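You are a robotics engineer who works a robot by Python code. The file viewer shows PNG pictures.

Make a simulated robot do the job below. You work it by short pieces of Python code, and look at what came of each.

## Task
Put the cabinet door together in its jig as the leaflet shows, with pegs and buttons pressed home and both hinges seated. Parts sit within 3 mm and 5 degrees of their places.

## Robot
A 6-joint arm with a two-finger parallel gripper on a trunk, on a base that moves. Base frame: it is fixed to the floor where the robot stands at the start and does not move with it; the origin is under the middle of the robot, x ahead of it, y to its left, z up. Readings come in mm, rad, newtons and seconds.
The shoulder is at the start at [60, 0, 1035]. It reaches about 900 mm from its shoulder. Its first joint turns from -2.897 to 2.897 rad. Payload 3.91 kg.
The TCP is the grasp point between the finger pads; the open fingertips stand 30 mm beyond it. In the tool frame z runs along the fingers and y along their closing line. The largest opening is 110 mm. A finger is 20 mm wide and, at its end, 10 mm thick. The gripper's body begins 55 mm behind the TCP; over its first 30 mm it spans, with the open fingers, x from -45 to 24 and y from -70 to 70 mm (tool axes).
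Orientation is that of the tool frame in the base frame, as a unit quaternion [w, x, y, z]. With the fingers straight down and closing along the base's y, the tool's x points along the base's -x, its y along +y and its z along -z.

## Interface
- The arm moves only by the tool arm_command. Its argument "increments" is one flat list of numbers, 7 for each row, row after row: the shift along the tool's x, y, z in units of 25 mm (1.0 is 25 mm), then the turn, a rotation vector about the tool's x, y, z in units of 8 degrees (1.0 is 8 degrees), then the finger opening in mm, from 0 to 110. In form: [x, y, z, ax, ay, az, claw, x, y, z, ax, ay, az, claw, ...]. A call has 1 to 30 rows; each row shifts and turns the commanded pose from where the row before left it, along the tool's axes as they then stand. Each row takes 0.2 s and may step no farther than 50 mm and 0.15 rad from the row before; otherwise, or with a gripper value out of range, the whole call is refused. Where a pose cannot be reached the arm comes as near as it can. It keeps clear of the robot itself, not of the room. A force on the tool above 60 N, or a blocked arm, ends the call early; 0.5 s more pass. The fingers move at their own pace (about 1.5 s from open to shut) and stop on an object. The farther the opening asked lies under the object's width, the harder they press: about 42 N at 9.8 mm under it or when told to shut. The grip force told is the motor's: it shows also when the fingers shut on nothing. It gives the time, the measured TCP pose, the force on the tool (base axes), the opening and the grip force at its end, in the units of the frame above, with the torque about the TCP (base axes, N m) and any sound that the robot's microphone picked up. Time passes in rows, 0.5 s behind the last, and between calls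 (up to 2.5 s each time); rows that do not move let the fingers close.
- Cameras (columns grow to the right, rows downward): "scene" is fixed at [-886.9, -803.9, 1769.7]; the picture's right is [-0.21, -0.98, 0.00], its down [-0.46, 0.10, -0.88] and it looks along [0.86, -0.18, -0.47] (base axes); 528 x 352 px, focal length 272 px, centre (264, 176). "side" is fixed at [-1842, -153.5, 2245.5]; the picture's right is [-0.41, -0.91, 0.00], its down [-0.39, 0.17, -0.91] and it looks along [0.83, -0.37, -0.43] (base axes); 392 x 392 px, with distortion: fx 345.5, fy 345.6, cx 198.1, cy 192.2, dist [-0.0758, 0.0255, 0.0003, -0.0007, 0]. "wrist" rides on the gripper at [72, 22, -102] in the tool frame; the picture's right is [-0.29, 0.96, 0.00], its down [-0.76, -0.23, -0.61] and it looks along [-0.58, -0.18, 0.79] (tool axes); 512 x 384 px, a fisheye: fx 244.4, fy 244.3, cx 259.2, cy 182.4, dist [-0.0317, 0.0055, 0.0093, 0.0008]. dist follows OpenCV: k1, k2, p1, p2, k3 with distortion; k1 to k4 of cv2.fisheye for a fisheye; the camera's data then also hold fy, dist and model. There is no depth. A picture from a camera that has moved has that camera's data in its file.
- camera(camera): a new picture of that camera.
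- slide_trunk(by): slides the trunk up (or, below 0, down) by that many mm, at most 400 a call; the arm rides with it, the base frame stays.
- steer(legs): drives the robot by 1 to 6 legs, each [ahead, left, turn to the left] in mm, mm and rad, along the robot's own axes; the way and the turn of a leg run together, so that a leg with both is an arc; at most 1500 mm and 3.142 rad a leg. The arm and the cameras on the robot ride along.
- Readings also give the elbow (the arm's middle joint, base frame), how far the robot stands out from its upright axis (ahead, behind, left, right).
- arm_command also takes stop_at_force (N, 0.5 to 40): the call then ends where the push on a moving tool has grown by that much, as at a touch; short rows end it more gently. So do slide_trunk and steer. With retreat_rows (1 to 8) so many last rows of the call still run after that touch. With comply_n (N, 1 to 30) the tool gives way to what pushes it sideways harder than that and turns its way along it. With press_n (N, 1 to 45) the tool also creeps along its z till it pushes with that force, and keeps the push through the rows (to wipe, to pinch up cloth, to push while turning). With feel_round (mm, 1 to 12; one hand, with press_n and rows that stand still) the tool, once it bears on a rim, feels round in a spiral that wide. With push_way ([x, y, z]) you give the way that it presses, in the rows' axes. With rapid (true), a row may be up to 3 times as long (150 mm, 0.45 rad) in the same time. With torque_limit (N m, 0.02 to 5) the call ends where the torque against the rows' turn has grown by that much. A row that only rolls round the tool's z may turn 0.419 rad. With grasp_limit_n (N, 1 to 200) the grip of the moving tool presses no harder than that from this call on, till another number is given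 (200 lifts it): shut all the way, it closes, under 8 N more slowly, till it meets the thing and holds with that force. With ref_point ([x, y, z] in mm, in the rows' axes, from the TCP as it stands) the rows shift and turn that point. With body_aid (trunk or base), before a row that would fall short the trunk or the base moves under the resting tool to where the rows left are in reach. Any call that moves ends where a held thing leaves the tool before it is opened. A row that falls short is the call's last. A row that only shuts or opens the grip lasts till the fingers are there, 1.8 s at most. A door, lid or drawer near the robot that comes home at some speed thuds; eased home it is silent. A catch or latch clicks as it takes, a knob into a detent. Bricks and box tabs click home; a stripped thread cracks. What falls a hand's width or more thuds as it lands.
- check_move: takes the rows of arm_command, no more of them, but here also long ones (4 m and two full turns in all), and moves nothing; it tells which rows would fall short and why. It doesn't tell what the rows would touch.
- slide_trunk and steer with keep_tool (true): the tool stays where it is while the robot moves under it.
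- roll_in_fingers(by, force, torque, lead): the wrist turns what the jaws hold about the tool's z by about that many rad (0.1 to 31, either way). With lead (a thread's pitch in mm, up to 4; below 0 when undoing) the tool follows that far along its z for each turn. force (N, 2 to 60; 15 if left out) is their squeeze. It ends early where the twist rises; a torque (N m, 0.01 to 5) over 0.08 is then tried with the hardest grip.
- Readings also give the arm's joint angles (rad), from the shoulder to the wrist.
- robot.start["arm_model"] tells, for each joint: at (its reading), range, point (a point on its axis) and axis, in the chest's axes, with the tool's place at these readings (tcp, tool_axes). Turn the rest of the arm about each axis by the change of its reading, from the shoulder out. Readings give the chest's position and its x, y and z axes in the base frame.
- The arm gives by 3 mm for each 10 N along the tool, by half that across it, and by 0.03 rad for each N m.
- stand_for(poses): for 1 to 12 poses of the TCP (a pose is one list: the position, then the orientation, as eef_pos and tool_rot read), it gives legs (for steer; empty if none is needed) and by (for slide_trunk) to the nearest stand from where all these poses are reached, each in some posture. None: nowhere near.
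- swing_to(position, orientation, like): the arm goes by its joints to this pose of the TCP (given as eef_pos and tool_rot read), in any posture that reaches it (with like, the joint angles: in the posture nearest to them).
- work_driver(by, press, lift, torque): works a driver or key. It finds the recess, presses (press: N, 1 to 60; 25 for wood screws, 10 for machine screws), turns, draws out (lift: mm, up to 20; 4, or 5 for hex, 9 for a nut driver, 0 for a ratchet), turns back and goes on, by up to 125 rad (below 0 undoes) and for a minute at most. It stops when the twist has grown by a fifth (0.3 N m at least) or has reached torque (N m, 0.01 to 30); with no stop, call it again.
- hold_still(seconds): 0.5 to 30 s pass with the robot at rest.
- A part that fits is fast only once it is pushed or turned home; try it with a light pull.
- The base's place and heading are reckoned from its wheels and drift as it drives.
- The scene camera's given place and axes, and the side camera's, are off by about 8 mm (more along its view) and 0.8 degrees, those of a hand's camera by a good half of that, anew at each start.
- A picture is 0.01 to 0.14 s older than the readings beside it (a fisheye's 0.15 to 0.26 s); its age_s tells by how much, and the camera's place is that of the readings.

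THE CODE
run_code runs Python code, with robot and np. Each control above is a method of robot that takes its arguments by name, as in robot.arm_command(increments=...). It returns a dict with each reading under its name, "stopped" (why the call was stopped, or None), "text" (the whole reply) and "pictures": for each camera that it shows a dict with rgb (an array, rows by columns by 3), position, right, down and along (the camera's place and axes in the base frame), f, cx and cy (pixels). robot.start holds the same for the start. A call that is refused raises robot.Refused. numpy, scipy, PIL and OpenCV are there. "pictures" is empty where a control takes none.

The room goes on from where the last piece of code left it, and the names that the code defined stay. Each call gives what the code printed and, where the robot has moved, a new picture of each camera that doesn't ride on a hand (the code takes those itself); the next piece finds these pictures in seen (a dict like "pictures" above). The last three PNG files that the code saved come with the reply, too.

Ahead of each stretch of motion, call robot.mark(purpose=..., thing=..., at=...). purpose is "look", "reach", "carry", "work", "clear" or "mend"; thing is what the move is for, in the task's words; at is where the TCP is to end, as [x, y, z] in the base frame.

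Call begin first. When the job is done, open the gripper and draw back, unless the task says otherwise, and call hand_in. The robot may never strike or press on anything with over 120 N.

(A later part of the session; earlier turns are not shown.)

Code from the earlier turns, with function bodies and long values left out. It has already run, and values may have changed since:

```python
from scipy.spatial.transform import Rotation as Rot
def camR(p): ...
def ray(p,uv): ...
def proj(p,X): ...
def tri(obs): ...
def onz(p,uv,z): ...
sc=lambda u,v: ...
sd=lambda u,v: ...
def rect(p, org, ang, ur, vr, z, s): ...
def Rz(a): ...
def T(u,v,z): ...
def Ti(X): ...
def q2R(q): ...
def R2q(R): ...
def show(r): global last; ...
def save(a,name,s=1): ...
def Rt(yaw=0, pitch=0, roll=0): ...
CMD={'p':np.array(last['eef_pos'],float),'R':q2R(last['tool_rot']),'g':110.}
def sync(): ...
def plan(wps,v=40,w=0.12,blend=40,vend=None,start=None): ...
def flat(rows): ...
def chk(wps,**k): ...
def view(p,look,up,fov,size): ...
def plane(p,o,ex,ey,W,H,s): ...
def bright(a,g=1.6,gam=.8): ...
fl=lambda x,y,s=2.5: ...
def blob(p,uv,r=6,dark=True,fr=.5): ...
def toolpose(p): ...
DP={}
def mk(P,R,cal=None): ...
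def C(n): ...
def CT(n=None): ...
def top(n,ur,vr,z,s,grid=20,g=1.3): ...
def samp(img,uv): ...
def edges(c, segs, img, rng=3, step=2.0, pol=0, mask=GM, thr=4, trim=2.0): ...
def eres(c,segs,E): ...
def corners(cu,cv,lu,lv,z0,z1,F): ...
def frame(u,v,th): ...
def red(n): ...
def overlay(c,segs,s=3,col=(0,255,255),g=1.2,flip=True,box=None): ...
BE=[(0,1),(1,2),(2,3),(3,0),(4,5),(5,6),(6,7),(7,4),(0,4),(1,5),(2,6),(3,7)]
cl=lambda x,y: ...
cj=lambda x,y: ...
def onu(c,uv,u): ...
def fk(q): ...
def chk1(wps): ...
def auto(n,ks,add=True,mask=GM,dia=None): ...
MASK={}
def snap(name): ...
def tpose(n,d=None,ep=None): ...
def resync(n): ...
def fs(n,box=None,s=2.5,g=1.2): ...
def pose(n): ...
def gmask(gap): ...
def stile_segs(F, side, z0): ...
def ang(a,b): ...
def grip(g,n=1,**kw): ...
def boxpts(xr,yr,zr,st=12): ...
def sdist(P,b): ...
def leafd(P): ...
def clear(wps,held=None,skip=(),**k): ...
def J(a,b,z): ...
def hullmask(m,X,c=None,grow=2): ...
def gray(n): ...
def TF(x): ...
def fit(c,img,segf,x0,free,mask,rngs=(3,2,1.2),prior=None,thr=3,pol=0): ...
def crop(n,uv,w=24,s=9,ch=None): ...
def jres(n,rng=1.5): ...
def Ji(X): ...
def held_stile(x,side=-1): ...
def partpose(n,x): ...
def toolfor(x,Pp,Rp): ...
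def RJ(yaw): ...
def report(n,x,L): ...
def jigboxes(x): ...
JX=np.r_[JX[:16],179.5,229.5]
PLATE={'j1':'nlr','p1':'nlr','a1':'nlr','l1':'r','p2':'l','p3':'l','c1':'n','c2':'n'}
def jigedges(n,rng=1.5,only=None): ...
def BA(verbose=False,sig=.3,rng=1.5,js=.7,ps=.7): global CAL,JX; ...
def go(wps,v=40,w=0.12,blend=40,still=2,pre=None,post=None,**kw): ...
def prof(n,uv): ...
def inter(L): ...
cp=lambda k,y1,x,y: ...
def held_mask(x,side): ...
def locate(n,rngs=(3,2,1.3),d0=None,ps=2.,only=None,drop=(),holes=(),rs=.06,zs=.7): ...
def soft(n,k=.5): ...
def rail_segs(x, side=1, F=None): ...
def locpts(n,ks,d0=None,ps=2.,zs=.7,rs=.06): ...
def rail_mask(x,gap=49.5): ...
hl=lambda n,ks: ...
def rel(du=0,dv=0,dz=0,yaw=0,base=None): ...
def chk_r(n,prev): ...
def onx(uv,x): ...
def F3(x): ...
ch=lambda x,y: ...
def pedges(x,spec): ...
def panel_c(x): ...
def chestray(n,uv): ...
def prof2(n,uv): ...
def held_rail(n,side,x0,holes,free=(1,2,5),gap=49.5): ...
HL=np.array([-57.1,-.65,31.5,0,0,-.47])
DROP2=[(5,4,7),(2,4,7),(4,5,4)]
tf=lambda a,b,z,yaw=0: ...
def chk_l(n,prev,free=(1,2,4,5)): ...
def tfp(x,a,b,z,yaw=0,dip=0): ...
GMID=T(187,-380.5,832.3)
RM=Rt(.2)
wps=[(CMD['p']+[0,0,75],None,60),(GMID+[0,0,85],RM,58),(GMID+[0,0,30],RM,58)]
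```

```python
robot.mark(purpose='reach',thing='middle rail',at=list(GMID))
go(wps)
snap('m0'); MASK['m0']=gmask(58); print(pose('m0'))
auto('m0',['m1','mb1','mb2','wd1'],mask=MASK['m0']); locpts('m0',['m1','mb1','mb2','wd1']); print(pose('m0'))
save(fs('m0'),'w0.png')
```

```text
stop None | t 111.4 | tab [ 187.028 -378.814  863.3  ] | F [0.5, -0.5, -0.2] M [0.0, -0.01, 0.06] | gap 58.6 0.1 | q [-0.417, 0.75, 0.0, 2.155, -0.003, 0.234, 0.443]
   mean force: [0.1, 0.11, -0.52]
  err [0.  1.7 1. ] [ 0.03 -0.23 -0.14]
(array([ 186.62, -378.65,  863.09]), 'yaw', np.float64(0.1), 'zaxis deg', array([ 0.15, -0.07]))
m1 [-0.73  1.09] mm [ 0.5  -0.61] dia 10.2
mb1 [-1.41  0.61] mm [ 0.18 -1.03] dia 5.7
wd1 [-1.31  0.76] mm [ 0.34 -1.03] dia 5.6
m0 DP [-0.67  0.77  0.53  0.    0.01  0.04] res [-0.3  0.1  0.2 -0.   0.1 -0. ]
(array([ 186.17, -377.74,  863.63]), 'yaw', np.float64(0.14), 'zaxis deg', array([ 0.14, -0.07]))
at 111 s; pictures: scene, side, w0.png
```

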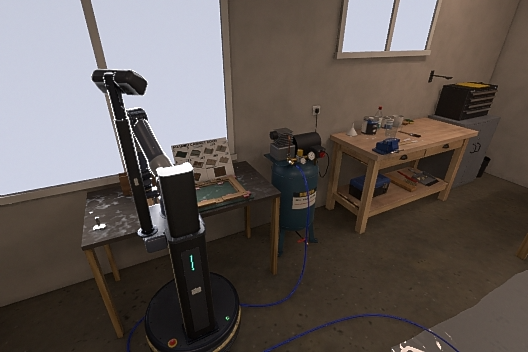

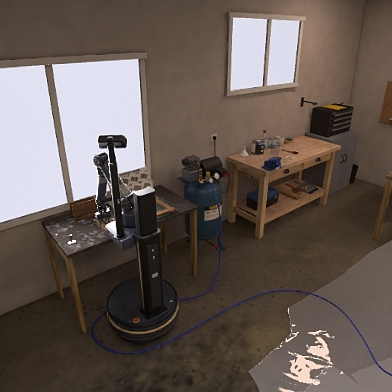

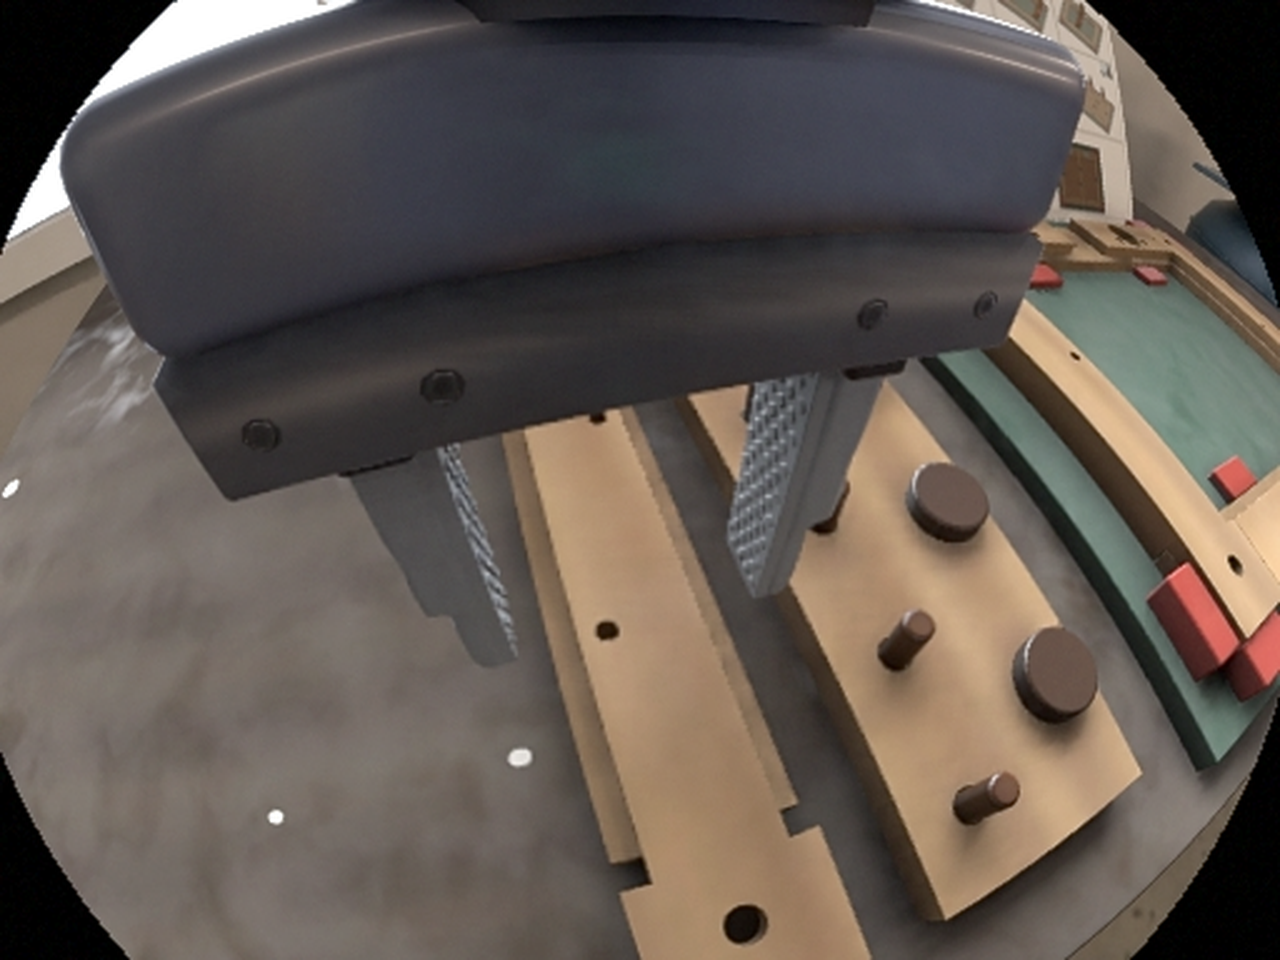

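```python
resync('m0')
go([(T(186.5,-380,852),RM,58),(T(186.5,-380,832.5),RM,58)],v=6,blend=3,stop_at_force=5,still=0)
grip(34,2)
snap('m1'); print(pose('m1'))
HM=held_rail('m1',0,[-40,0,32,0,0,0],[(-40,9.1,10)]); print(HM)
save(overlay(CT('m1'),rail_segs(HM,0),3),'w0.png')
P,R=toolfor(HM,J(0,0,812.6+22),RJ(0))
wps=[(CMD['p']+[0,0,78],None),(T(200,-600,915),R),(P+[0,0,35],R),(P,R)]
clear(wps,boxpts((-190,110),(-25,25),(11,32)),skip=('table',)); chk(wps)
```

```text
stop None | t 113.8 | tab [ 187.416 -383.163  830.7  ] | F [-0.3, 0.3, 1.0] M [0.02, -0.02, -0.01] | gap 58.6 0.1 | q [-0.401, 0.871, 0.0, 2.138, -0.005, 0.129, 0.429]
  err [ 0.9 -3.2 -1.8] [ 0.03 -0.23 -0.14]
stop None | t 114.8 | tab [ 186.443 -383.316  829.   ] | F [-0.8, 0.6, 0.8] M [0.05, 0.03, 0.02] | gap 49.6 42.1 | q [-0.4, 0.871, 0.0, 2.14, -0.003, 0.127, 0.422]
(array([ 185.94, -383.69,  829.74]), 'yaw', np.float64(0.13), 'zaxis deg', array([ 0.16, -0.03]))
fit [-40.     0.36  29.39   0.     0.     0.82] sd [0.03 0.07 0.02] n 220 med 0.09 {0: (63, -0.04), 1: (24, 0.06), 2: (12, -0.02), 4: (47, 0.12), 5: (41, -0.09), 6: (33, 0.01)}
hole off [-0.28 -0.11 -0.  ]
fit [-40.28   0.36  29.39   0.     0.     0.82] sd [0.03 0.07 0.02] n 216 med 0.09 {0: (63, -0.06), 1: (23, 0.07), 2: (12, -0.02), 4: (46, 0.13), 5: (39, -0.09), 6: (33, 0.0)}
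hole off [-0.   -0.12 -0.  ]
[-40.288   0.364  29.393   0.      0.      0.822]
{('fing', 'tray'): (12, [187.0, -381.0, 888.0]), ('fing', 'jig'): (-1, [207.0, -784.0, 864.0]), ('held', 'tray'): (13, [187.0, -384.0, 895.0]), ('held', 'chest'): (21, [187.0, -389.0, 902.0]), ('held', 'jig'): (-3, [207.0, -784.0, 864.0])}
15 every row is in reach
at 115 s; pictures: scene, side, w0.png
```

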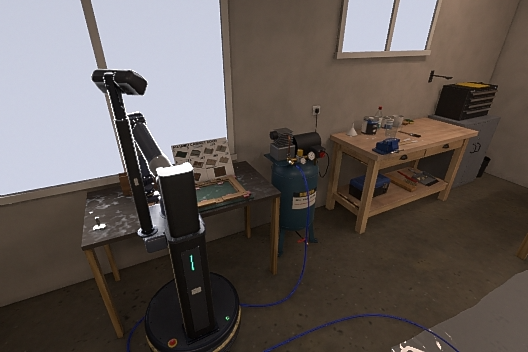

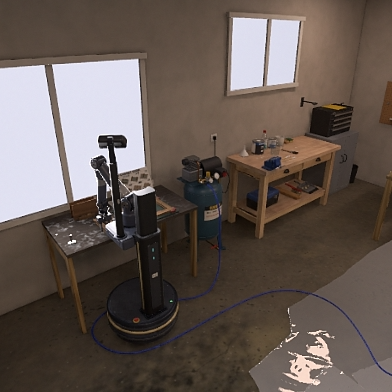

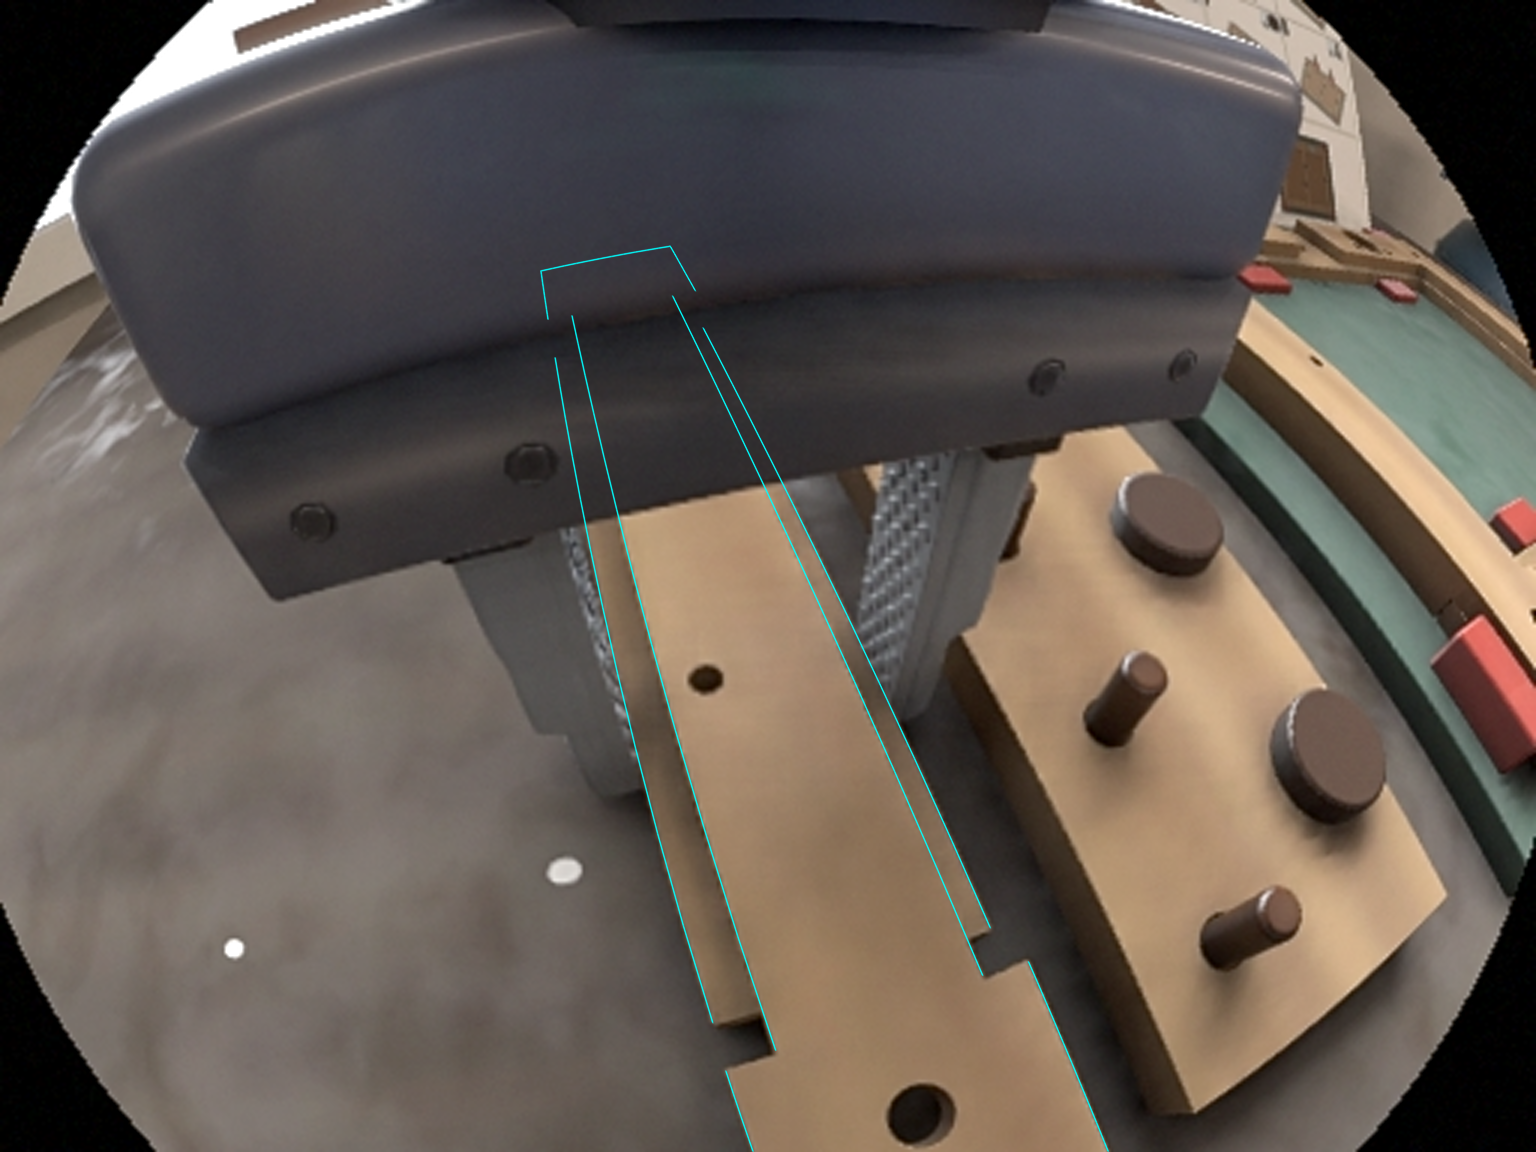

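```python
soft('m1',.5)
P,R=toolfor(HM,J(0,0,812.6+20),RJ(0))
wps=[(CMD['p']+[0,0,82],None),(T(205,-600,918),R),(P+[0,0,40],R),(P,R)]
robot.mark(purpose='carry',thing='middle rail',at=list(J(-40,0,842)))
go(wps,v=38)
snap('m2'); print(pose('m2'))
HM=held_rail('m2',0,HM,[(-40,9.1,10)],free=(1,2,4,5)); print(HM)
MASK['m2']=rail_mask(HM); PLATE['m2']='n'
locate('m2',d0=[0,0,0,0,0,0],only=[2,5,8,11,0,1],drop=DROP2); report('m2',HM,150)
save(overlay(C('m2'),[(b[i],b[j]) for b in jigboxes(JX) for i,j in BE[4:8]],3),'w0.png')
```

```text
stop None | t 119.0 | tab [ 208.959 -785.342  858.9  ] | F [0.2, -0.8, -0.4] M [-0.01, 0.07, -0.01] | gap 49.6 41.4 | q [0.84, 0.871, 0.0, 1.763, 0.002, 0.511, -0.819]
   mean force: [0.06, 0.01, -1.48]
  err [ 2.2 -1.6 -3.1] [ 0.2   0.26 -0.07]
(array([ 208.24, -785.51,  858.76]), 'yaw', np.float64(0.18), 'zaxis deg', array([-0.18,  0.24]))
fit [-40.29   0.2   30.02   0.     0.32   0.68] sd [0.05 0.19 0.11 0.03] n 216 med 0.08 {0: (63, -0.05), 1: (23, 0.09), 2: (12, -0.0), 4: (46, 0.09), 5: (39, -0.06), 6: (33, 0.02)}
hole off [-0.25 -0.05 -0.  ]
fit [-40.53   0.2   30.01   0.     0.31   0.69] sd [0.05 0.19 0.11 0.03] n 217 med 0.09 {0: (63, -0.06), 1: (23, 0.11), 2: (13, 0.01), 4: (46, 0.1), 5: (39, -0.06), 6: (33, 0.02)}
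hole off [-0.   -0.05  0.  ]
[-40.537   0.204  30.011   0.      0.311   0.687]
m2 DP [-0.3  -0.51 -0.34 -0.01  0.01 -0.  ] sd [0.08 0.1  0.12 0.04 0.06 0.03]
m2 {(0, 7, 6): (4, -0.0), (1, 5, 4): (14, 0.06), (1, 6, 5): (4, -0.12), (2, 4, 7): (22, -0.73), (2, 5, 4): (12, 0.08), (2, 6, 5): (21, -0.04), (2, 7, 6): (13, 0.07), (5, 4, 7): (28, -0.62), (5, 5, 4): (15, 0.15), (5, 6, 5): (26, -0.01), (5, 7, 6): (14, 0.25), (10, 4, 7): (5, -0.53), (10, 6, 5): (5, 0.33), (10, 7, 6): (11, 0.33), (12, 7, 4): (6, 0.31)}
part in jig [[-148.84, -1.76, 829.58], [1.16, -2.29, 828.28], [151.15, -2.83, 826.98]]
at 119 s; pictures: scene, side, w0.png
```

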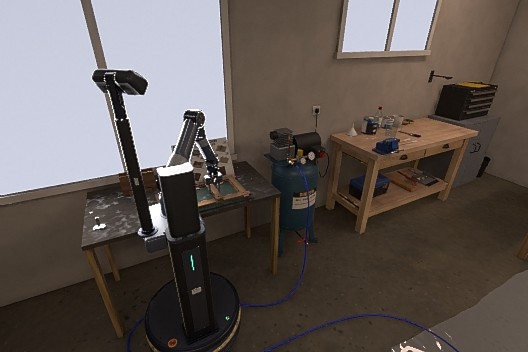

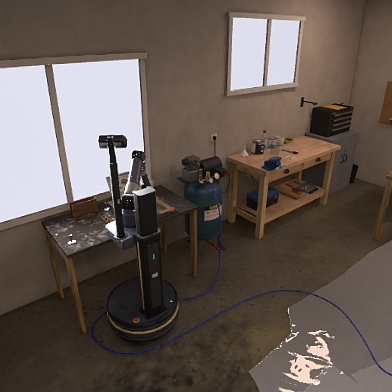

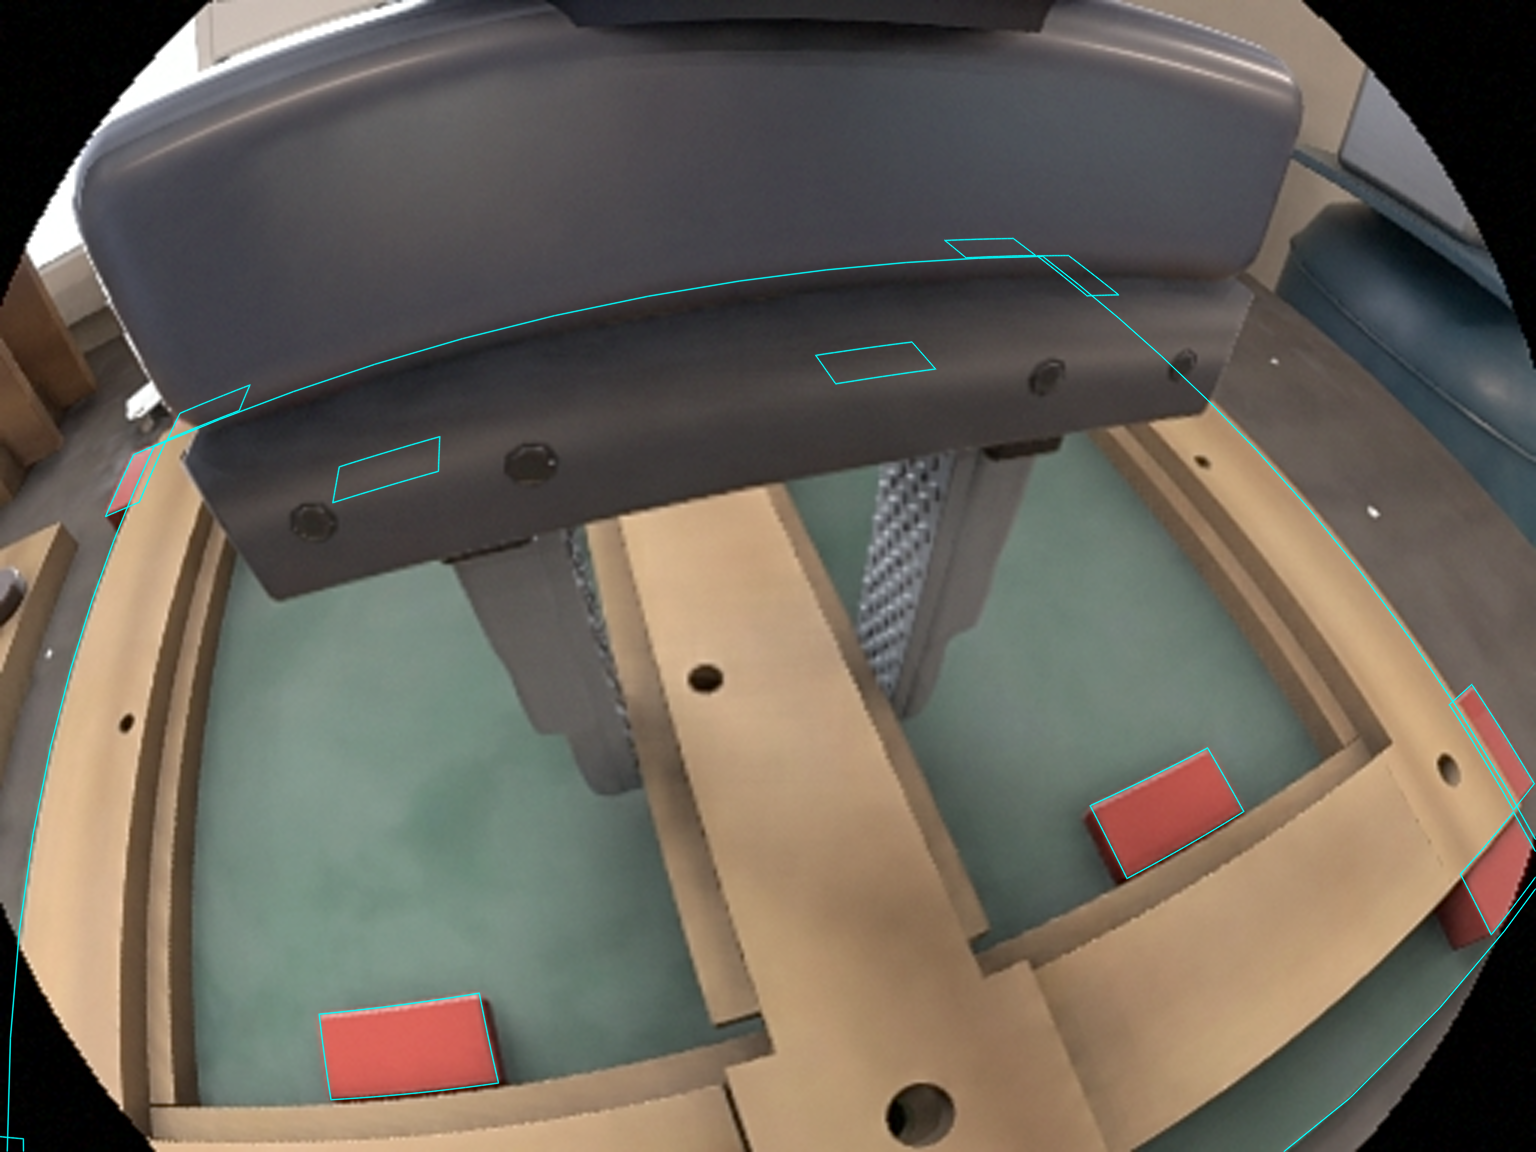

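```python
HM=np.array([-40.4,.25,29.8,0,.2,.72])
def tfr(x,a,b,z,yaw=0,dip=0,roll=0): return toolfor(x,J(a,b,z),RJ(yaw)@Rot.from_euler('yx',np.radians([dip,roll])).as_matrix())
resync('m2'); Z=822.6
go([tfr(HM,1.1,-1.3,Z+4.5,0,-.4,-4),tfr(HM,1.1,-1.3,Z+.6,0,-.4,-4)],v=2,w=.03,blend=.5,stop_at_force=6)
def chk_m(n,prev):
    snap(n); MASK[n]=MASK['m2']; PLATE[n]=''; print(pose(n))
    locate(n,d0=DP[prev],only=[2,5,1],drop=DROP2)
    x=fit(CT(n),gray(n),lambda x:rail_segs(x,0),HM,[1,4,5],gmask(49.5),thr=2.); report(n,x,150)
chk_m('m3','m2'); save(fs('m3'),'w0.png')
```

```text
stop None | t 121.0 | tab [ 206.715 -781.739  854.3  ] | F [-0.5, -0.8, -1.9] M [0.02, 0.07, 0.0] | gap 49.6 42.0 | q [0.817, 0.867, 0.0, 1.813, -0.096, 0.401, -0.714]
   mean force: [0.09, 0.2, -0.75]
  err [-0.7  1.2  1.8] [ 0.11 -0.18  0.17]
(array([ 206.85, -782.04,  854.54]), 'yaw', np.float64(0.57), 'zaxis deg', array([ 0.92, -3.98]))
m3 DP [ 0.23 -0.32 -0.64 -0.01  0.    0.04] sd [0.07 0.1  0.12 0.04 0.06 0.03]
m3 {(0, 5, 4): (1, 0.1), (0, 7, 6): (7, 0.08), (1, 4, 7): (2, 0.47), (1, 5, 4): (18, 0.04), (1, 6, 5): (3, -0.21), (2, 4, 7): (21, -0.82), (2, 5, 4): (12, 0.04), (2, 6, 5): (20, 0.01), (2, 7, 6): (13, 0.14), (5, 4, 7): (30, -0.81), (5, 5, 4): (16, 0.24), (5, 6, 5): (29, 0.02), (5, 7, 6): (15, 0.19), (10, 4, 7): (5, -0.68), (10, 6, 5): (5, 0.34), (10, 7, 6): (11, 0.35)}
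fit [-40.4    0.26  29.8    0.     0.11   0.75] sd [0.03 0.05 0.03] n 218 med 0.09 {0: (63, -0.04), 1: (23, 0.19), 2: (13, -0.09), 4: (47, 0.06), 5: (39, -0.03), 6: (33, 0.0)}
part in jig [[-149.2, -1.35, 822.9], [0.79, -0.6, 824.77], [150.78, 0.14, 826.64]]
at 121 s; pictures: scene, side, w0.png
```

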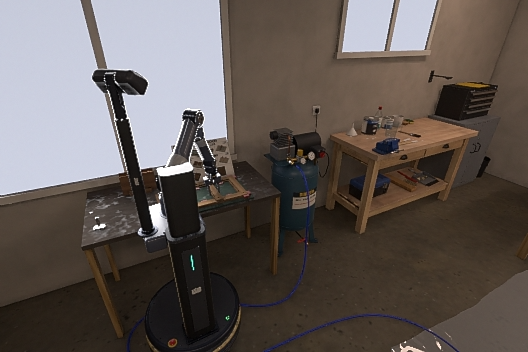

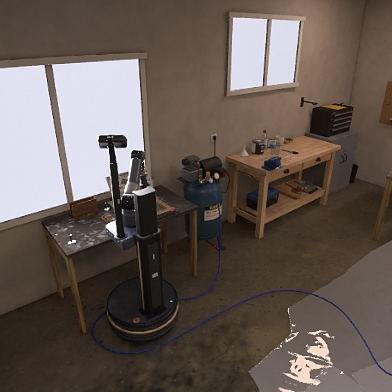

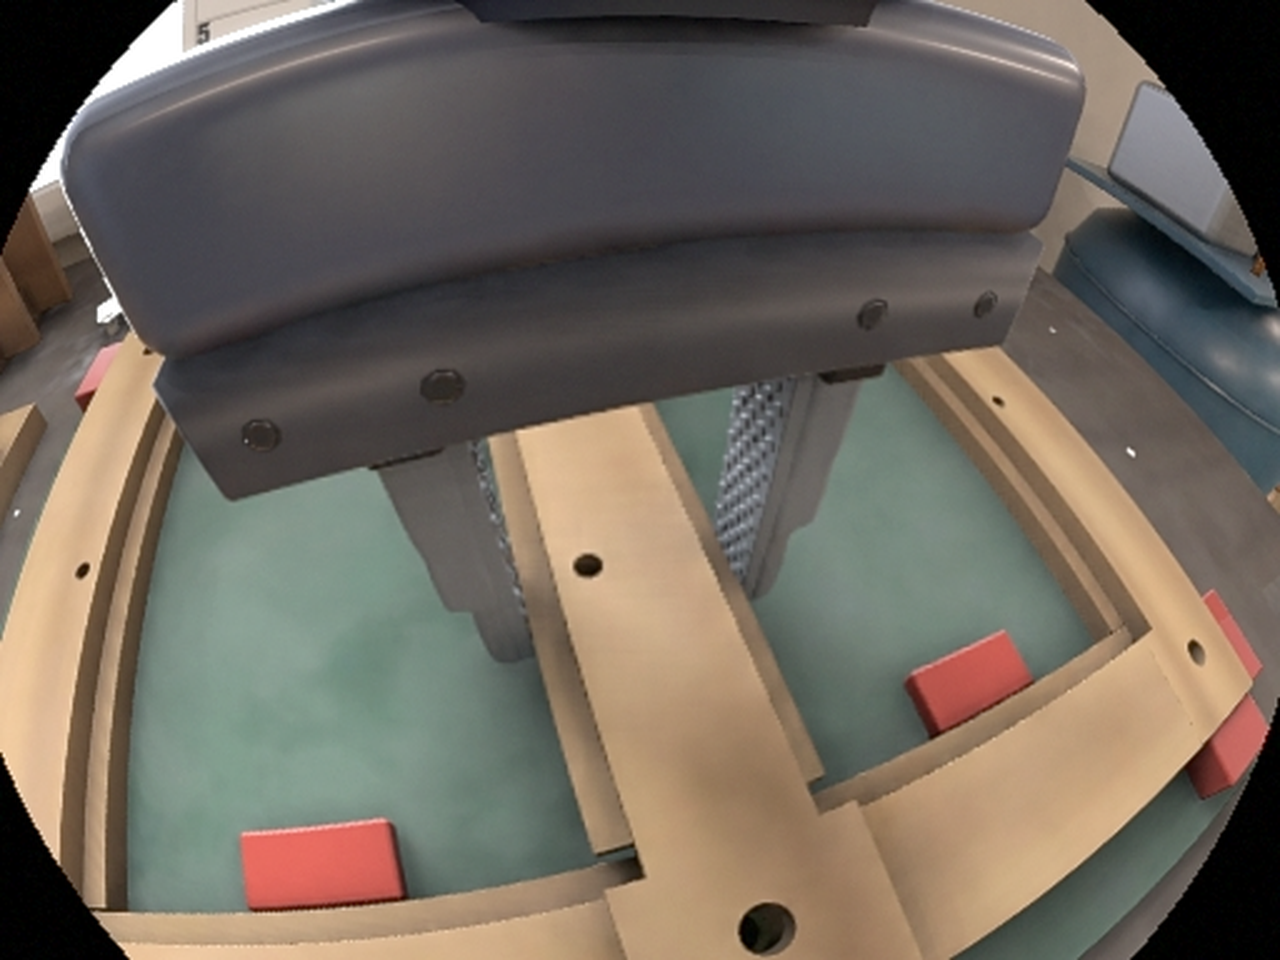

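```python
resync('m3')
go([tfr(HM,.8,-1.7,Z+1.6,0,-.4,-4),tfr(HM,.8,-1.7,Z+.5,0,-.3,-4),tfr(HM,-.7,-1.7,Z+.4,0,-.3,-4),tfr(HM,-.6,-1.7,Z-1.3,0,0,-4),tfr(HM,-.4,.8,Z-1.3,0,0,-4),tfr(HM,-.3,.9,Z-3,0,0,-1),tfr(HM,0,.4,Z-5.5,0,0,0)],v=1.5,w=.025,blend=.2,stop_at_force=12)
chk_m('m4','m3')
```

```text
stop None | t 123.8 | tab [ 207.589 -783.112  846.7  ] | F [-0.1, -3.7, 2.4] M [0.12, -0.2, 0.08] | gap 49.6 41.7 | q [0.836, 0.897, 0.0, 1.772, 0.005, 0.466, -0.829]
   mean force: [-0.35, -2.75, 2.08]
  err [ 1.   0.2 -0.1] [-0.11 -0.28  0.39]
(array([ 208.42, -783.58,  846.78]), 'yaw', np.float64(0.73), 'zaxis deg', array([ 0.41, -0.16]))
m4 DP [-1.08  0.34  0.42 -0.01  0.01 -0.03] sd [0.07 0.09 0.11 0.05 0.06 0.03]
m4 {(1, 5, 4): (8, 0.04), (1, 6, 5): (3, 0.06), (2, 4, 7): (22, -0.89), (2, 5, 4): (12, 0.0), (2, 6, 5): (21, 0.06), (2, 7, 6): (14, 0.07), (5, 4, 7): (30, -0.87), (5, 5, 4): (16, 0.16), (5, 6, 5): (28, -0.05), (5, 7, 6): (15, 0.18), (10, 4, 7): (5, -0.66), (10, 6, 5): (4, 0.36), (10, 7, 6): (11, 0.44)}
fit [-40.4   -0.17  29.8    0.    -0.75   0.26] sd [0.05 0.06 0.03] n 217 med 0.17 {0: (63, 0.13), 1: (24, 0.12), 2: (12, -0.23), 4: (47, -0.03), 5: (40, -0.35), 6: (31, 0.09)}
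part in jig [[-148.95, 0.74, 814.7], [1.02, 0.44, 817.68], [150.99, 0.15, 820.66]]
at 124 s; pictures: scene, side
```

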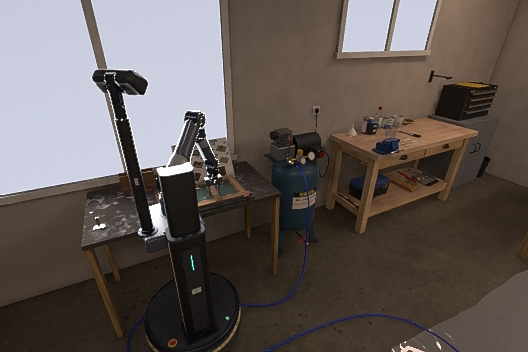

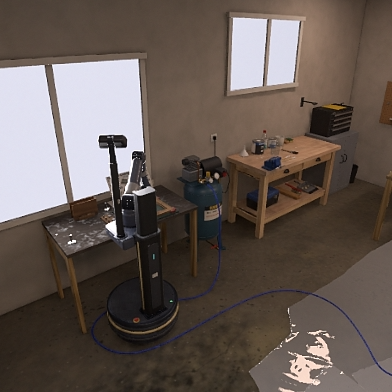

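```python
x=held_rail('m4',0,[-40.4,-.17,29.8,0,-.75,.26],[(-40,9.1,10)],free=(1,2,3,4,5)); report('m4',x,150)
x=held_rail('m4',0,[-40.4,-.17,29.8,0,-.75,.26],[(-40,9.1,10)],free=(1,2,4,5)); report('m4',x,150)
save(fs('m4',(130,0,340,150),6),'w0.png')
```

```text
fit [-40.4    0.02  28.59  -0.23  -1.47   0.42] sd [0.08 0.24 0.17 0.14 0.04] n 217 med 0.1 {0: (63, -0.05), 1: (24, 0.11), 2: (12, -0.06), 4: (47, 0.06), 5: (40, -0.1), 6: (31, 0.03)}
hole off [-0.22 -0.05  0.  ]
fit [-40.62   0.02  28.6   -0.23  -1.47   0.42] sd [0.08 0.24 0.17 0.13 0.04] n 217 med 0.11 {0: (63, -0.04), 1: (24, 0.11), 2: (12, -0.04), 4: (47, 0.04), 5: (40, -0.11), 6: (31, 0.04)}
hole off [-0.   -0.05 -0.  ]
part in jig [[-148.68, 0.5, 814.02], [1.24, 0.63, 818.88], [151.16, 0.77, 823.74]]
fit [-40.4    0.1   28.43   0.    -1.53   0.43] sd [0.05 0.2  0.13 0.04] n 218 med 0.09 {0: (64, -0.02), 1: (24, 0.04), 2: (12, -0.03), 4: (47, 0.09), 5: (40, -0.14), 6: (31, 0.02)}
hole off [-0.14 -0.03  0.  ]
fit [-40.54   0.1   28.44   0.    -1.52   0.43] sd [0.05 0.21 0.13 0.04] n 217 med 0.1 {0: (63, -0.02), 1: (24, 0.04), 2: (12, -0.02), 4: (47, 0.08), 5: (40, -0.15), 6: (31, 0.02)}
hole off [-0.   -0.03 -0.  ]
part in jig [[-148.76, 0.55, 814.04], [1.16, 0.72, 819.04], [151.08, 0.88, 824.03]]
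at 124 s; pictures: w0.png
```

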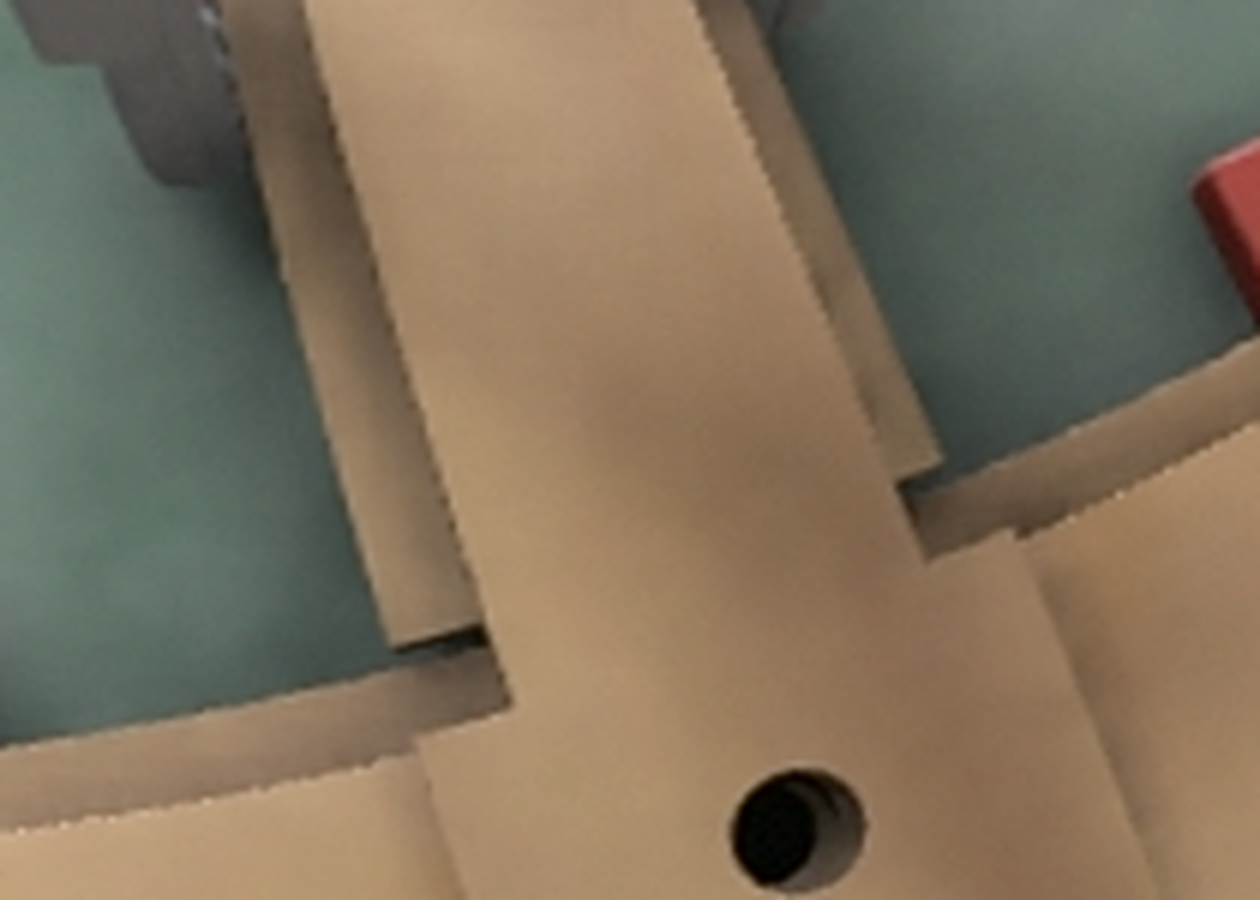

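```python
resync('m4')
go([rel(-2.0,-.6,.3,-.1),rel(-1.9,-.6,-6,-.1)],v=1.5,blend=.2,stop_at_force=12,still=0)
show(robot.hold_still(seconds=.5))
snap('m5'); MASK['m5']=MASK['m2']; locate('m5',d0=DP['m4'],only=[2,5,1],drop=DROP2); print(pose('m5'))
x=held_rail('m5',0,[-40.4,0,29.3,0,-.5,.3],[(-40,9.1,10)],free=(1,2,4,5)); report('m5',x,150)
save(fs('m5'),'w0.png')
```

```text
stop None | t 125.6 | tab [ 205.243 -784.14   841.9  ] | F [2.5, 1.6, 6.7] M [0.04, 0.1, 0.21] | gap 49.6 41.7 | q [0.838, 0.913, 0.0, 1.763, -0.009, 0.468, -0.815]
  err [-0.3 -0.5  0.7] [-0.11  0.75 -0.2 ]
stop None | t 126.1 | tab [ 205.243 -784.14   841.8  ] | F [2.2, 0.2, 4.1] M [-0.06, 0.12, 0.13] | gap 49.6 41.7 | q [0.84, 0.913, 0.0, 1.765, -0.007, 0.468, -0.815]
m5 DP [-0.52  0.85  0.09 -0.01  0.    0.04] sd [0.07 0.1  0.12 0.05 0.06 0.03]
m5 {(1, 5, 4): (7, 0.42), (1, 6, 5): (3, -0.19), (2, 4, 7): (22, -0.4), (2, 5, 4): (12, 0.04), (2, 6, 5): (21, -0.07), (2, 7, 6): (14, 0.21), (5, 4, 7): (30, -0.73), (5, 5, 4): (17, 0.44), (5, 6, 5): (29, 0.05), (5, 7, 6): (15, 0.37), (10, 4, 7): (5, -0.43), (10, 6, 5): (5, 0.09), (10, 7, 6): (11, 0.2)}
(array([ 205.5 , -783.33,  841.93]), 'yaw', np.float64(0.41), 'zaxis deg', array([-0.32, -0.07]))
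fit [-40.4   -0.09  29.66   0.    -0.24   0.28] sd [0.06 0.24 0.19 0.05] n 214 med 0.17 {0: (63, -0.08), 1: (23, 0.09), 2: (13, 0.92), 4: (46, -0.0), 5: (39, -0.08), 6: (30, 0.25)}
hole off [-0.25 -0.05 -0.  ]
fit [-40.65  -0.1   29.68   0.    -0.24   0.27] sd [0.06 0.24 0.19 0.05] n 212 med 0.17 {0: (63, -0.08), 1: (23, 0.1), 2: (13, 0.96), 4: (46, -0.02), 5: (39, -0.1), 6: (28, 0.2)}
hole off [-0.01 -0.05  0.  ]
part in jig [[-151.06, 1.06, 812.24], [-1.07, 0.04, 812.02], [148.93, -0.97, 811.8]]
at 126 s; pictures: scene, side, w0.png
```

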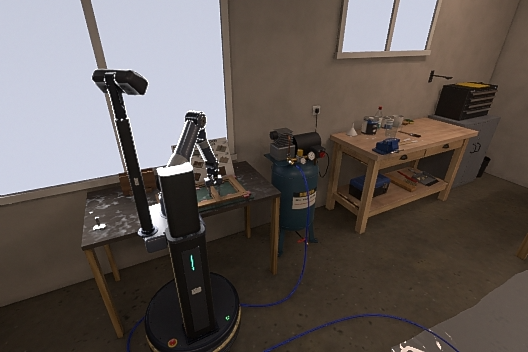

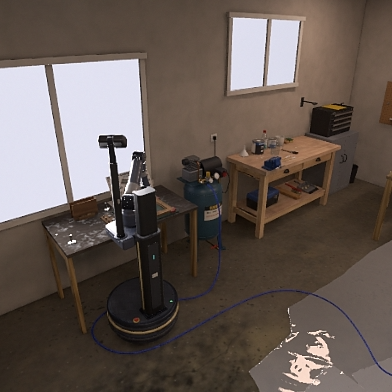

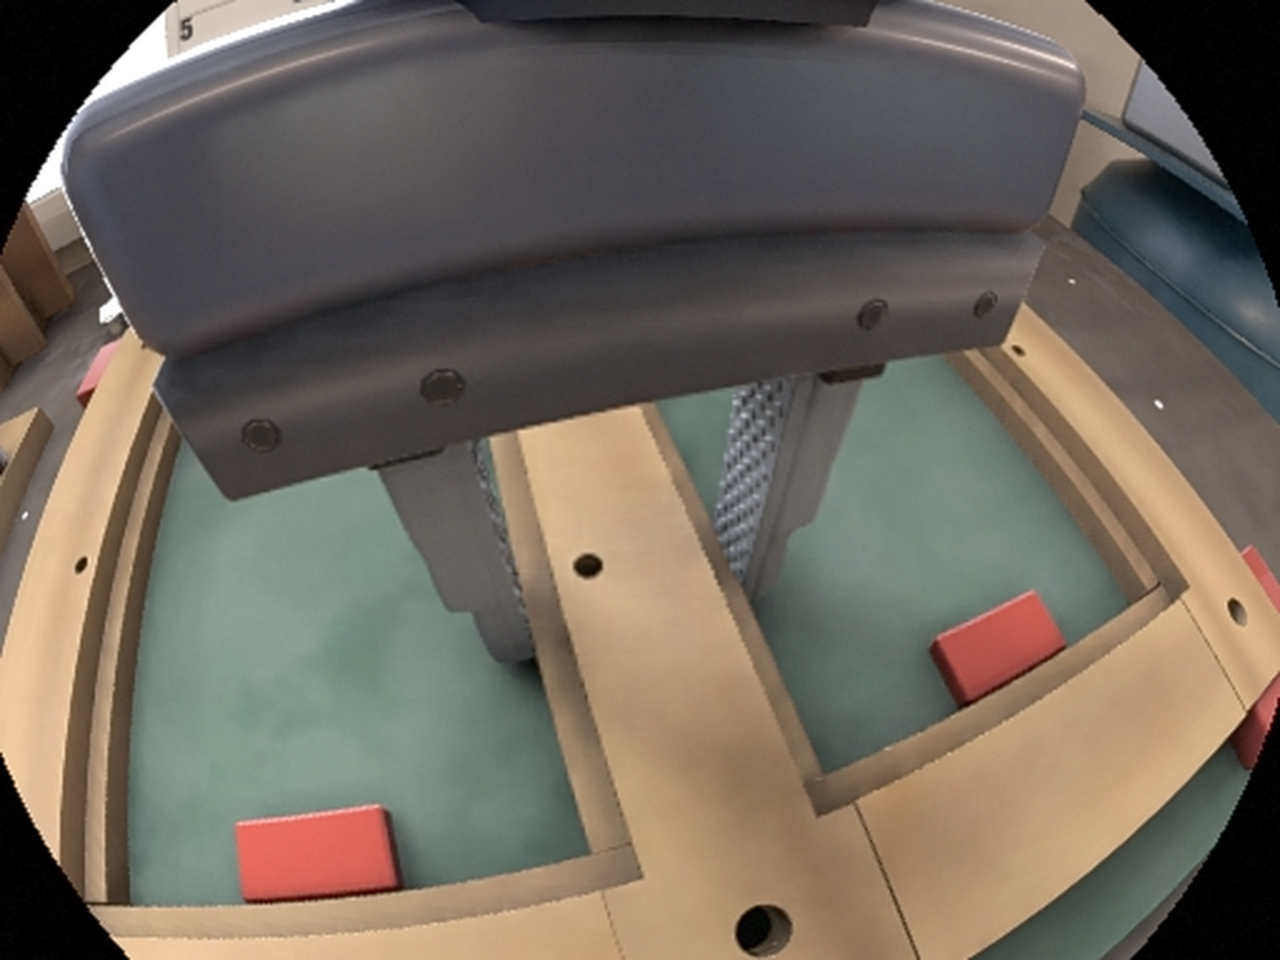

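```python
go([rel(1.1,.2,1.2,.35)],v=1.5,still=0,post=[[0,0,0,0,0,0,60]])
snap('m6'); MASK['m6']=rail_mask(HM,60); locate('m6',d0=DP['m5'],only=[2,5,1],drop=DROP2)
x=held_rail('m6',0,[-40.4,0,29.8,0,-.2,.3],[(-40,9.1,10)],free=(1,2,5),gap=60); report('m6',x,150)
save(fs('m1',(10,0,170,250),7,1.6),'w0.png'); save(fs('t7',(380,0,500,200),8,1.4),'w1.png')
```

```text
stop None | t 127.5 | tab [ 207.01  -782.957  841.9  ] | F [-0.1, 0.9, 1.3] M [0.11, 0.02, -0.02] | gap 60.0 0.5 | q [0.836, 0.911, 0.0, 1.768, -0.003, 0.461, -0.82]
  err [ 0.3  0.4 -0.5] [-0.08  0.52 -0.21]
m6 DP [-1.31  0.18 -0.3  -0.01 -0.   -0.02] sd [0.06 0.09 0.11 0.05 0.06 0.03]
m6 {(1, 5, 4): (6, 0.18), (1, 6, 5): (3, 0.03), (2, 4, 7): (22, -0.56), (2, 5, 4): (12, 0.03), (2, 6, 5): (21, 0.06), (2, 7, 6): (14, 0.12), (5, 4, 7): (30, -0.63), (5, 5, 4): (17, 0.23), (5, 6, 5): (29, -0.03), (5, 7, 6): (15, 0.23), (10, 4, 7): (5, -0.56), (10, 6, 5): (4, 0.31), (10, 7, 6): (11, 0.45)}
fit [-40.4   -1.    29.62   0.    -0.2    0.25] sd [0.03 0.09 0.02] n 275 med 0.15 {0: (63, -0.18), 1: (62, 0.11), 2: (13, 0.83), 4: (61, -0.03), 5: (43, -0.07), 6: (33, 0.12)}
hole off [ 0.27 -0.12 -0.  ]
fit [-40.13  -1.    29.65   0.    -0.2    0.25] sd [0.03 0.08 0.02] n 274 med 0.13 {0: (63, -0.18), 1: (63, 0.1), 2: (12, 0.83), 4: (61, -0.04), 5: (43, -0.07), 6: (32, 0.13)}
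hole off [-0.01 -0.11 -0.  ]
part in jig [[-150.97, 0.7, 811.84], [-0.97, 0.3, 812.28], [149.02, -0.1, 812.72]]
at 128 s; pictures: scene, side, w0.png, w1.png
```

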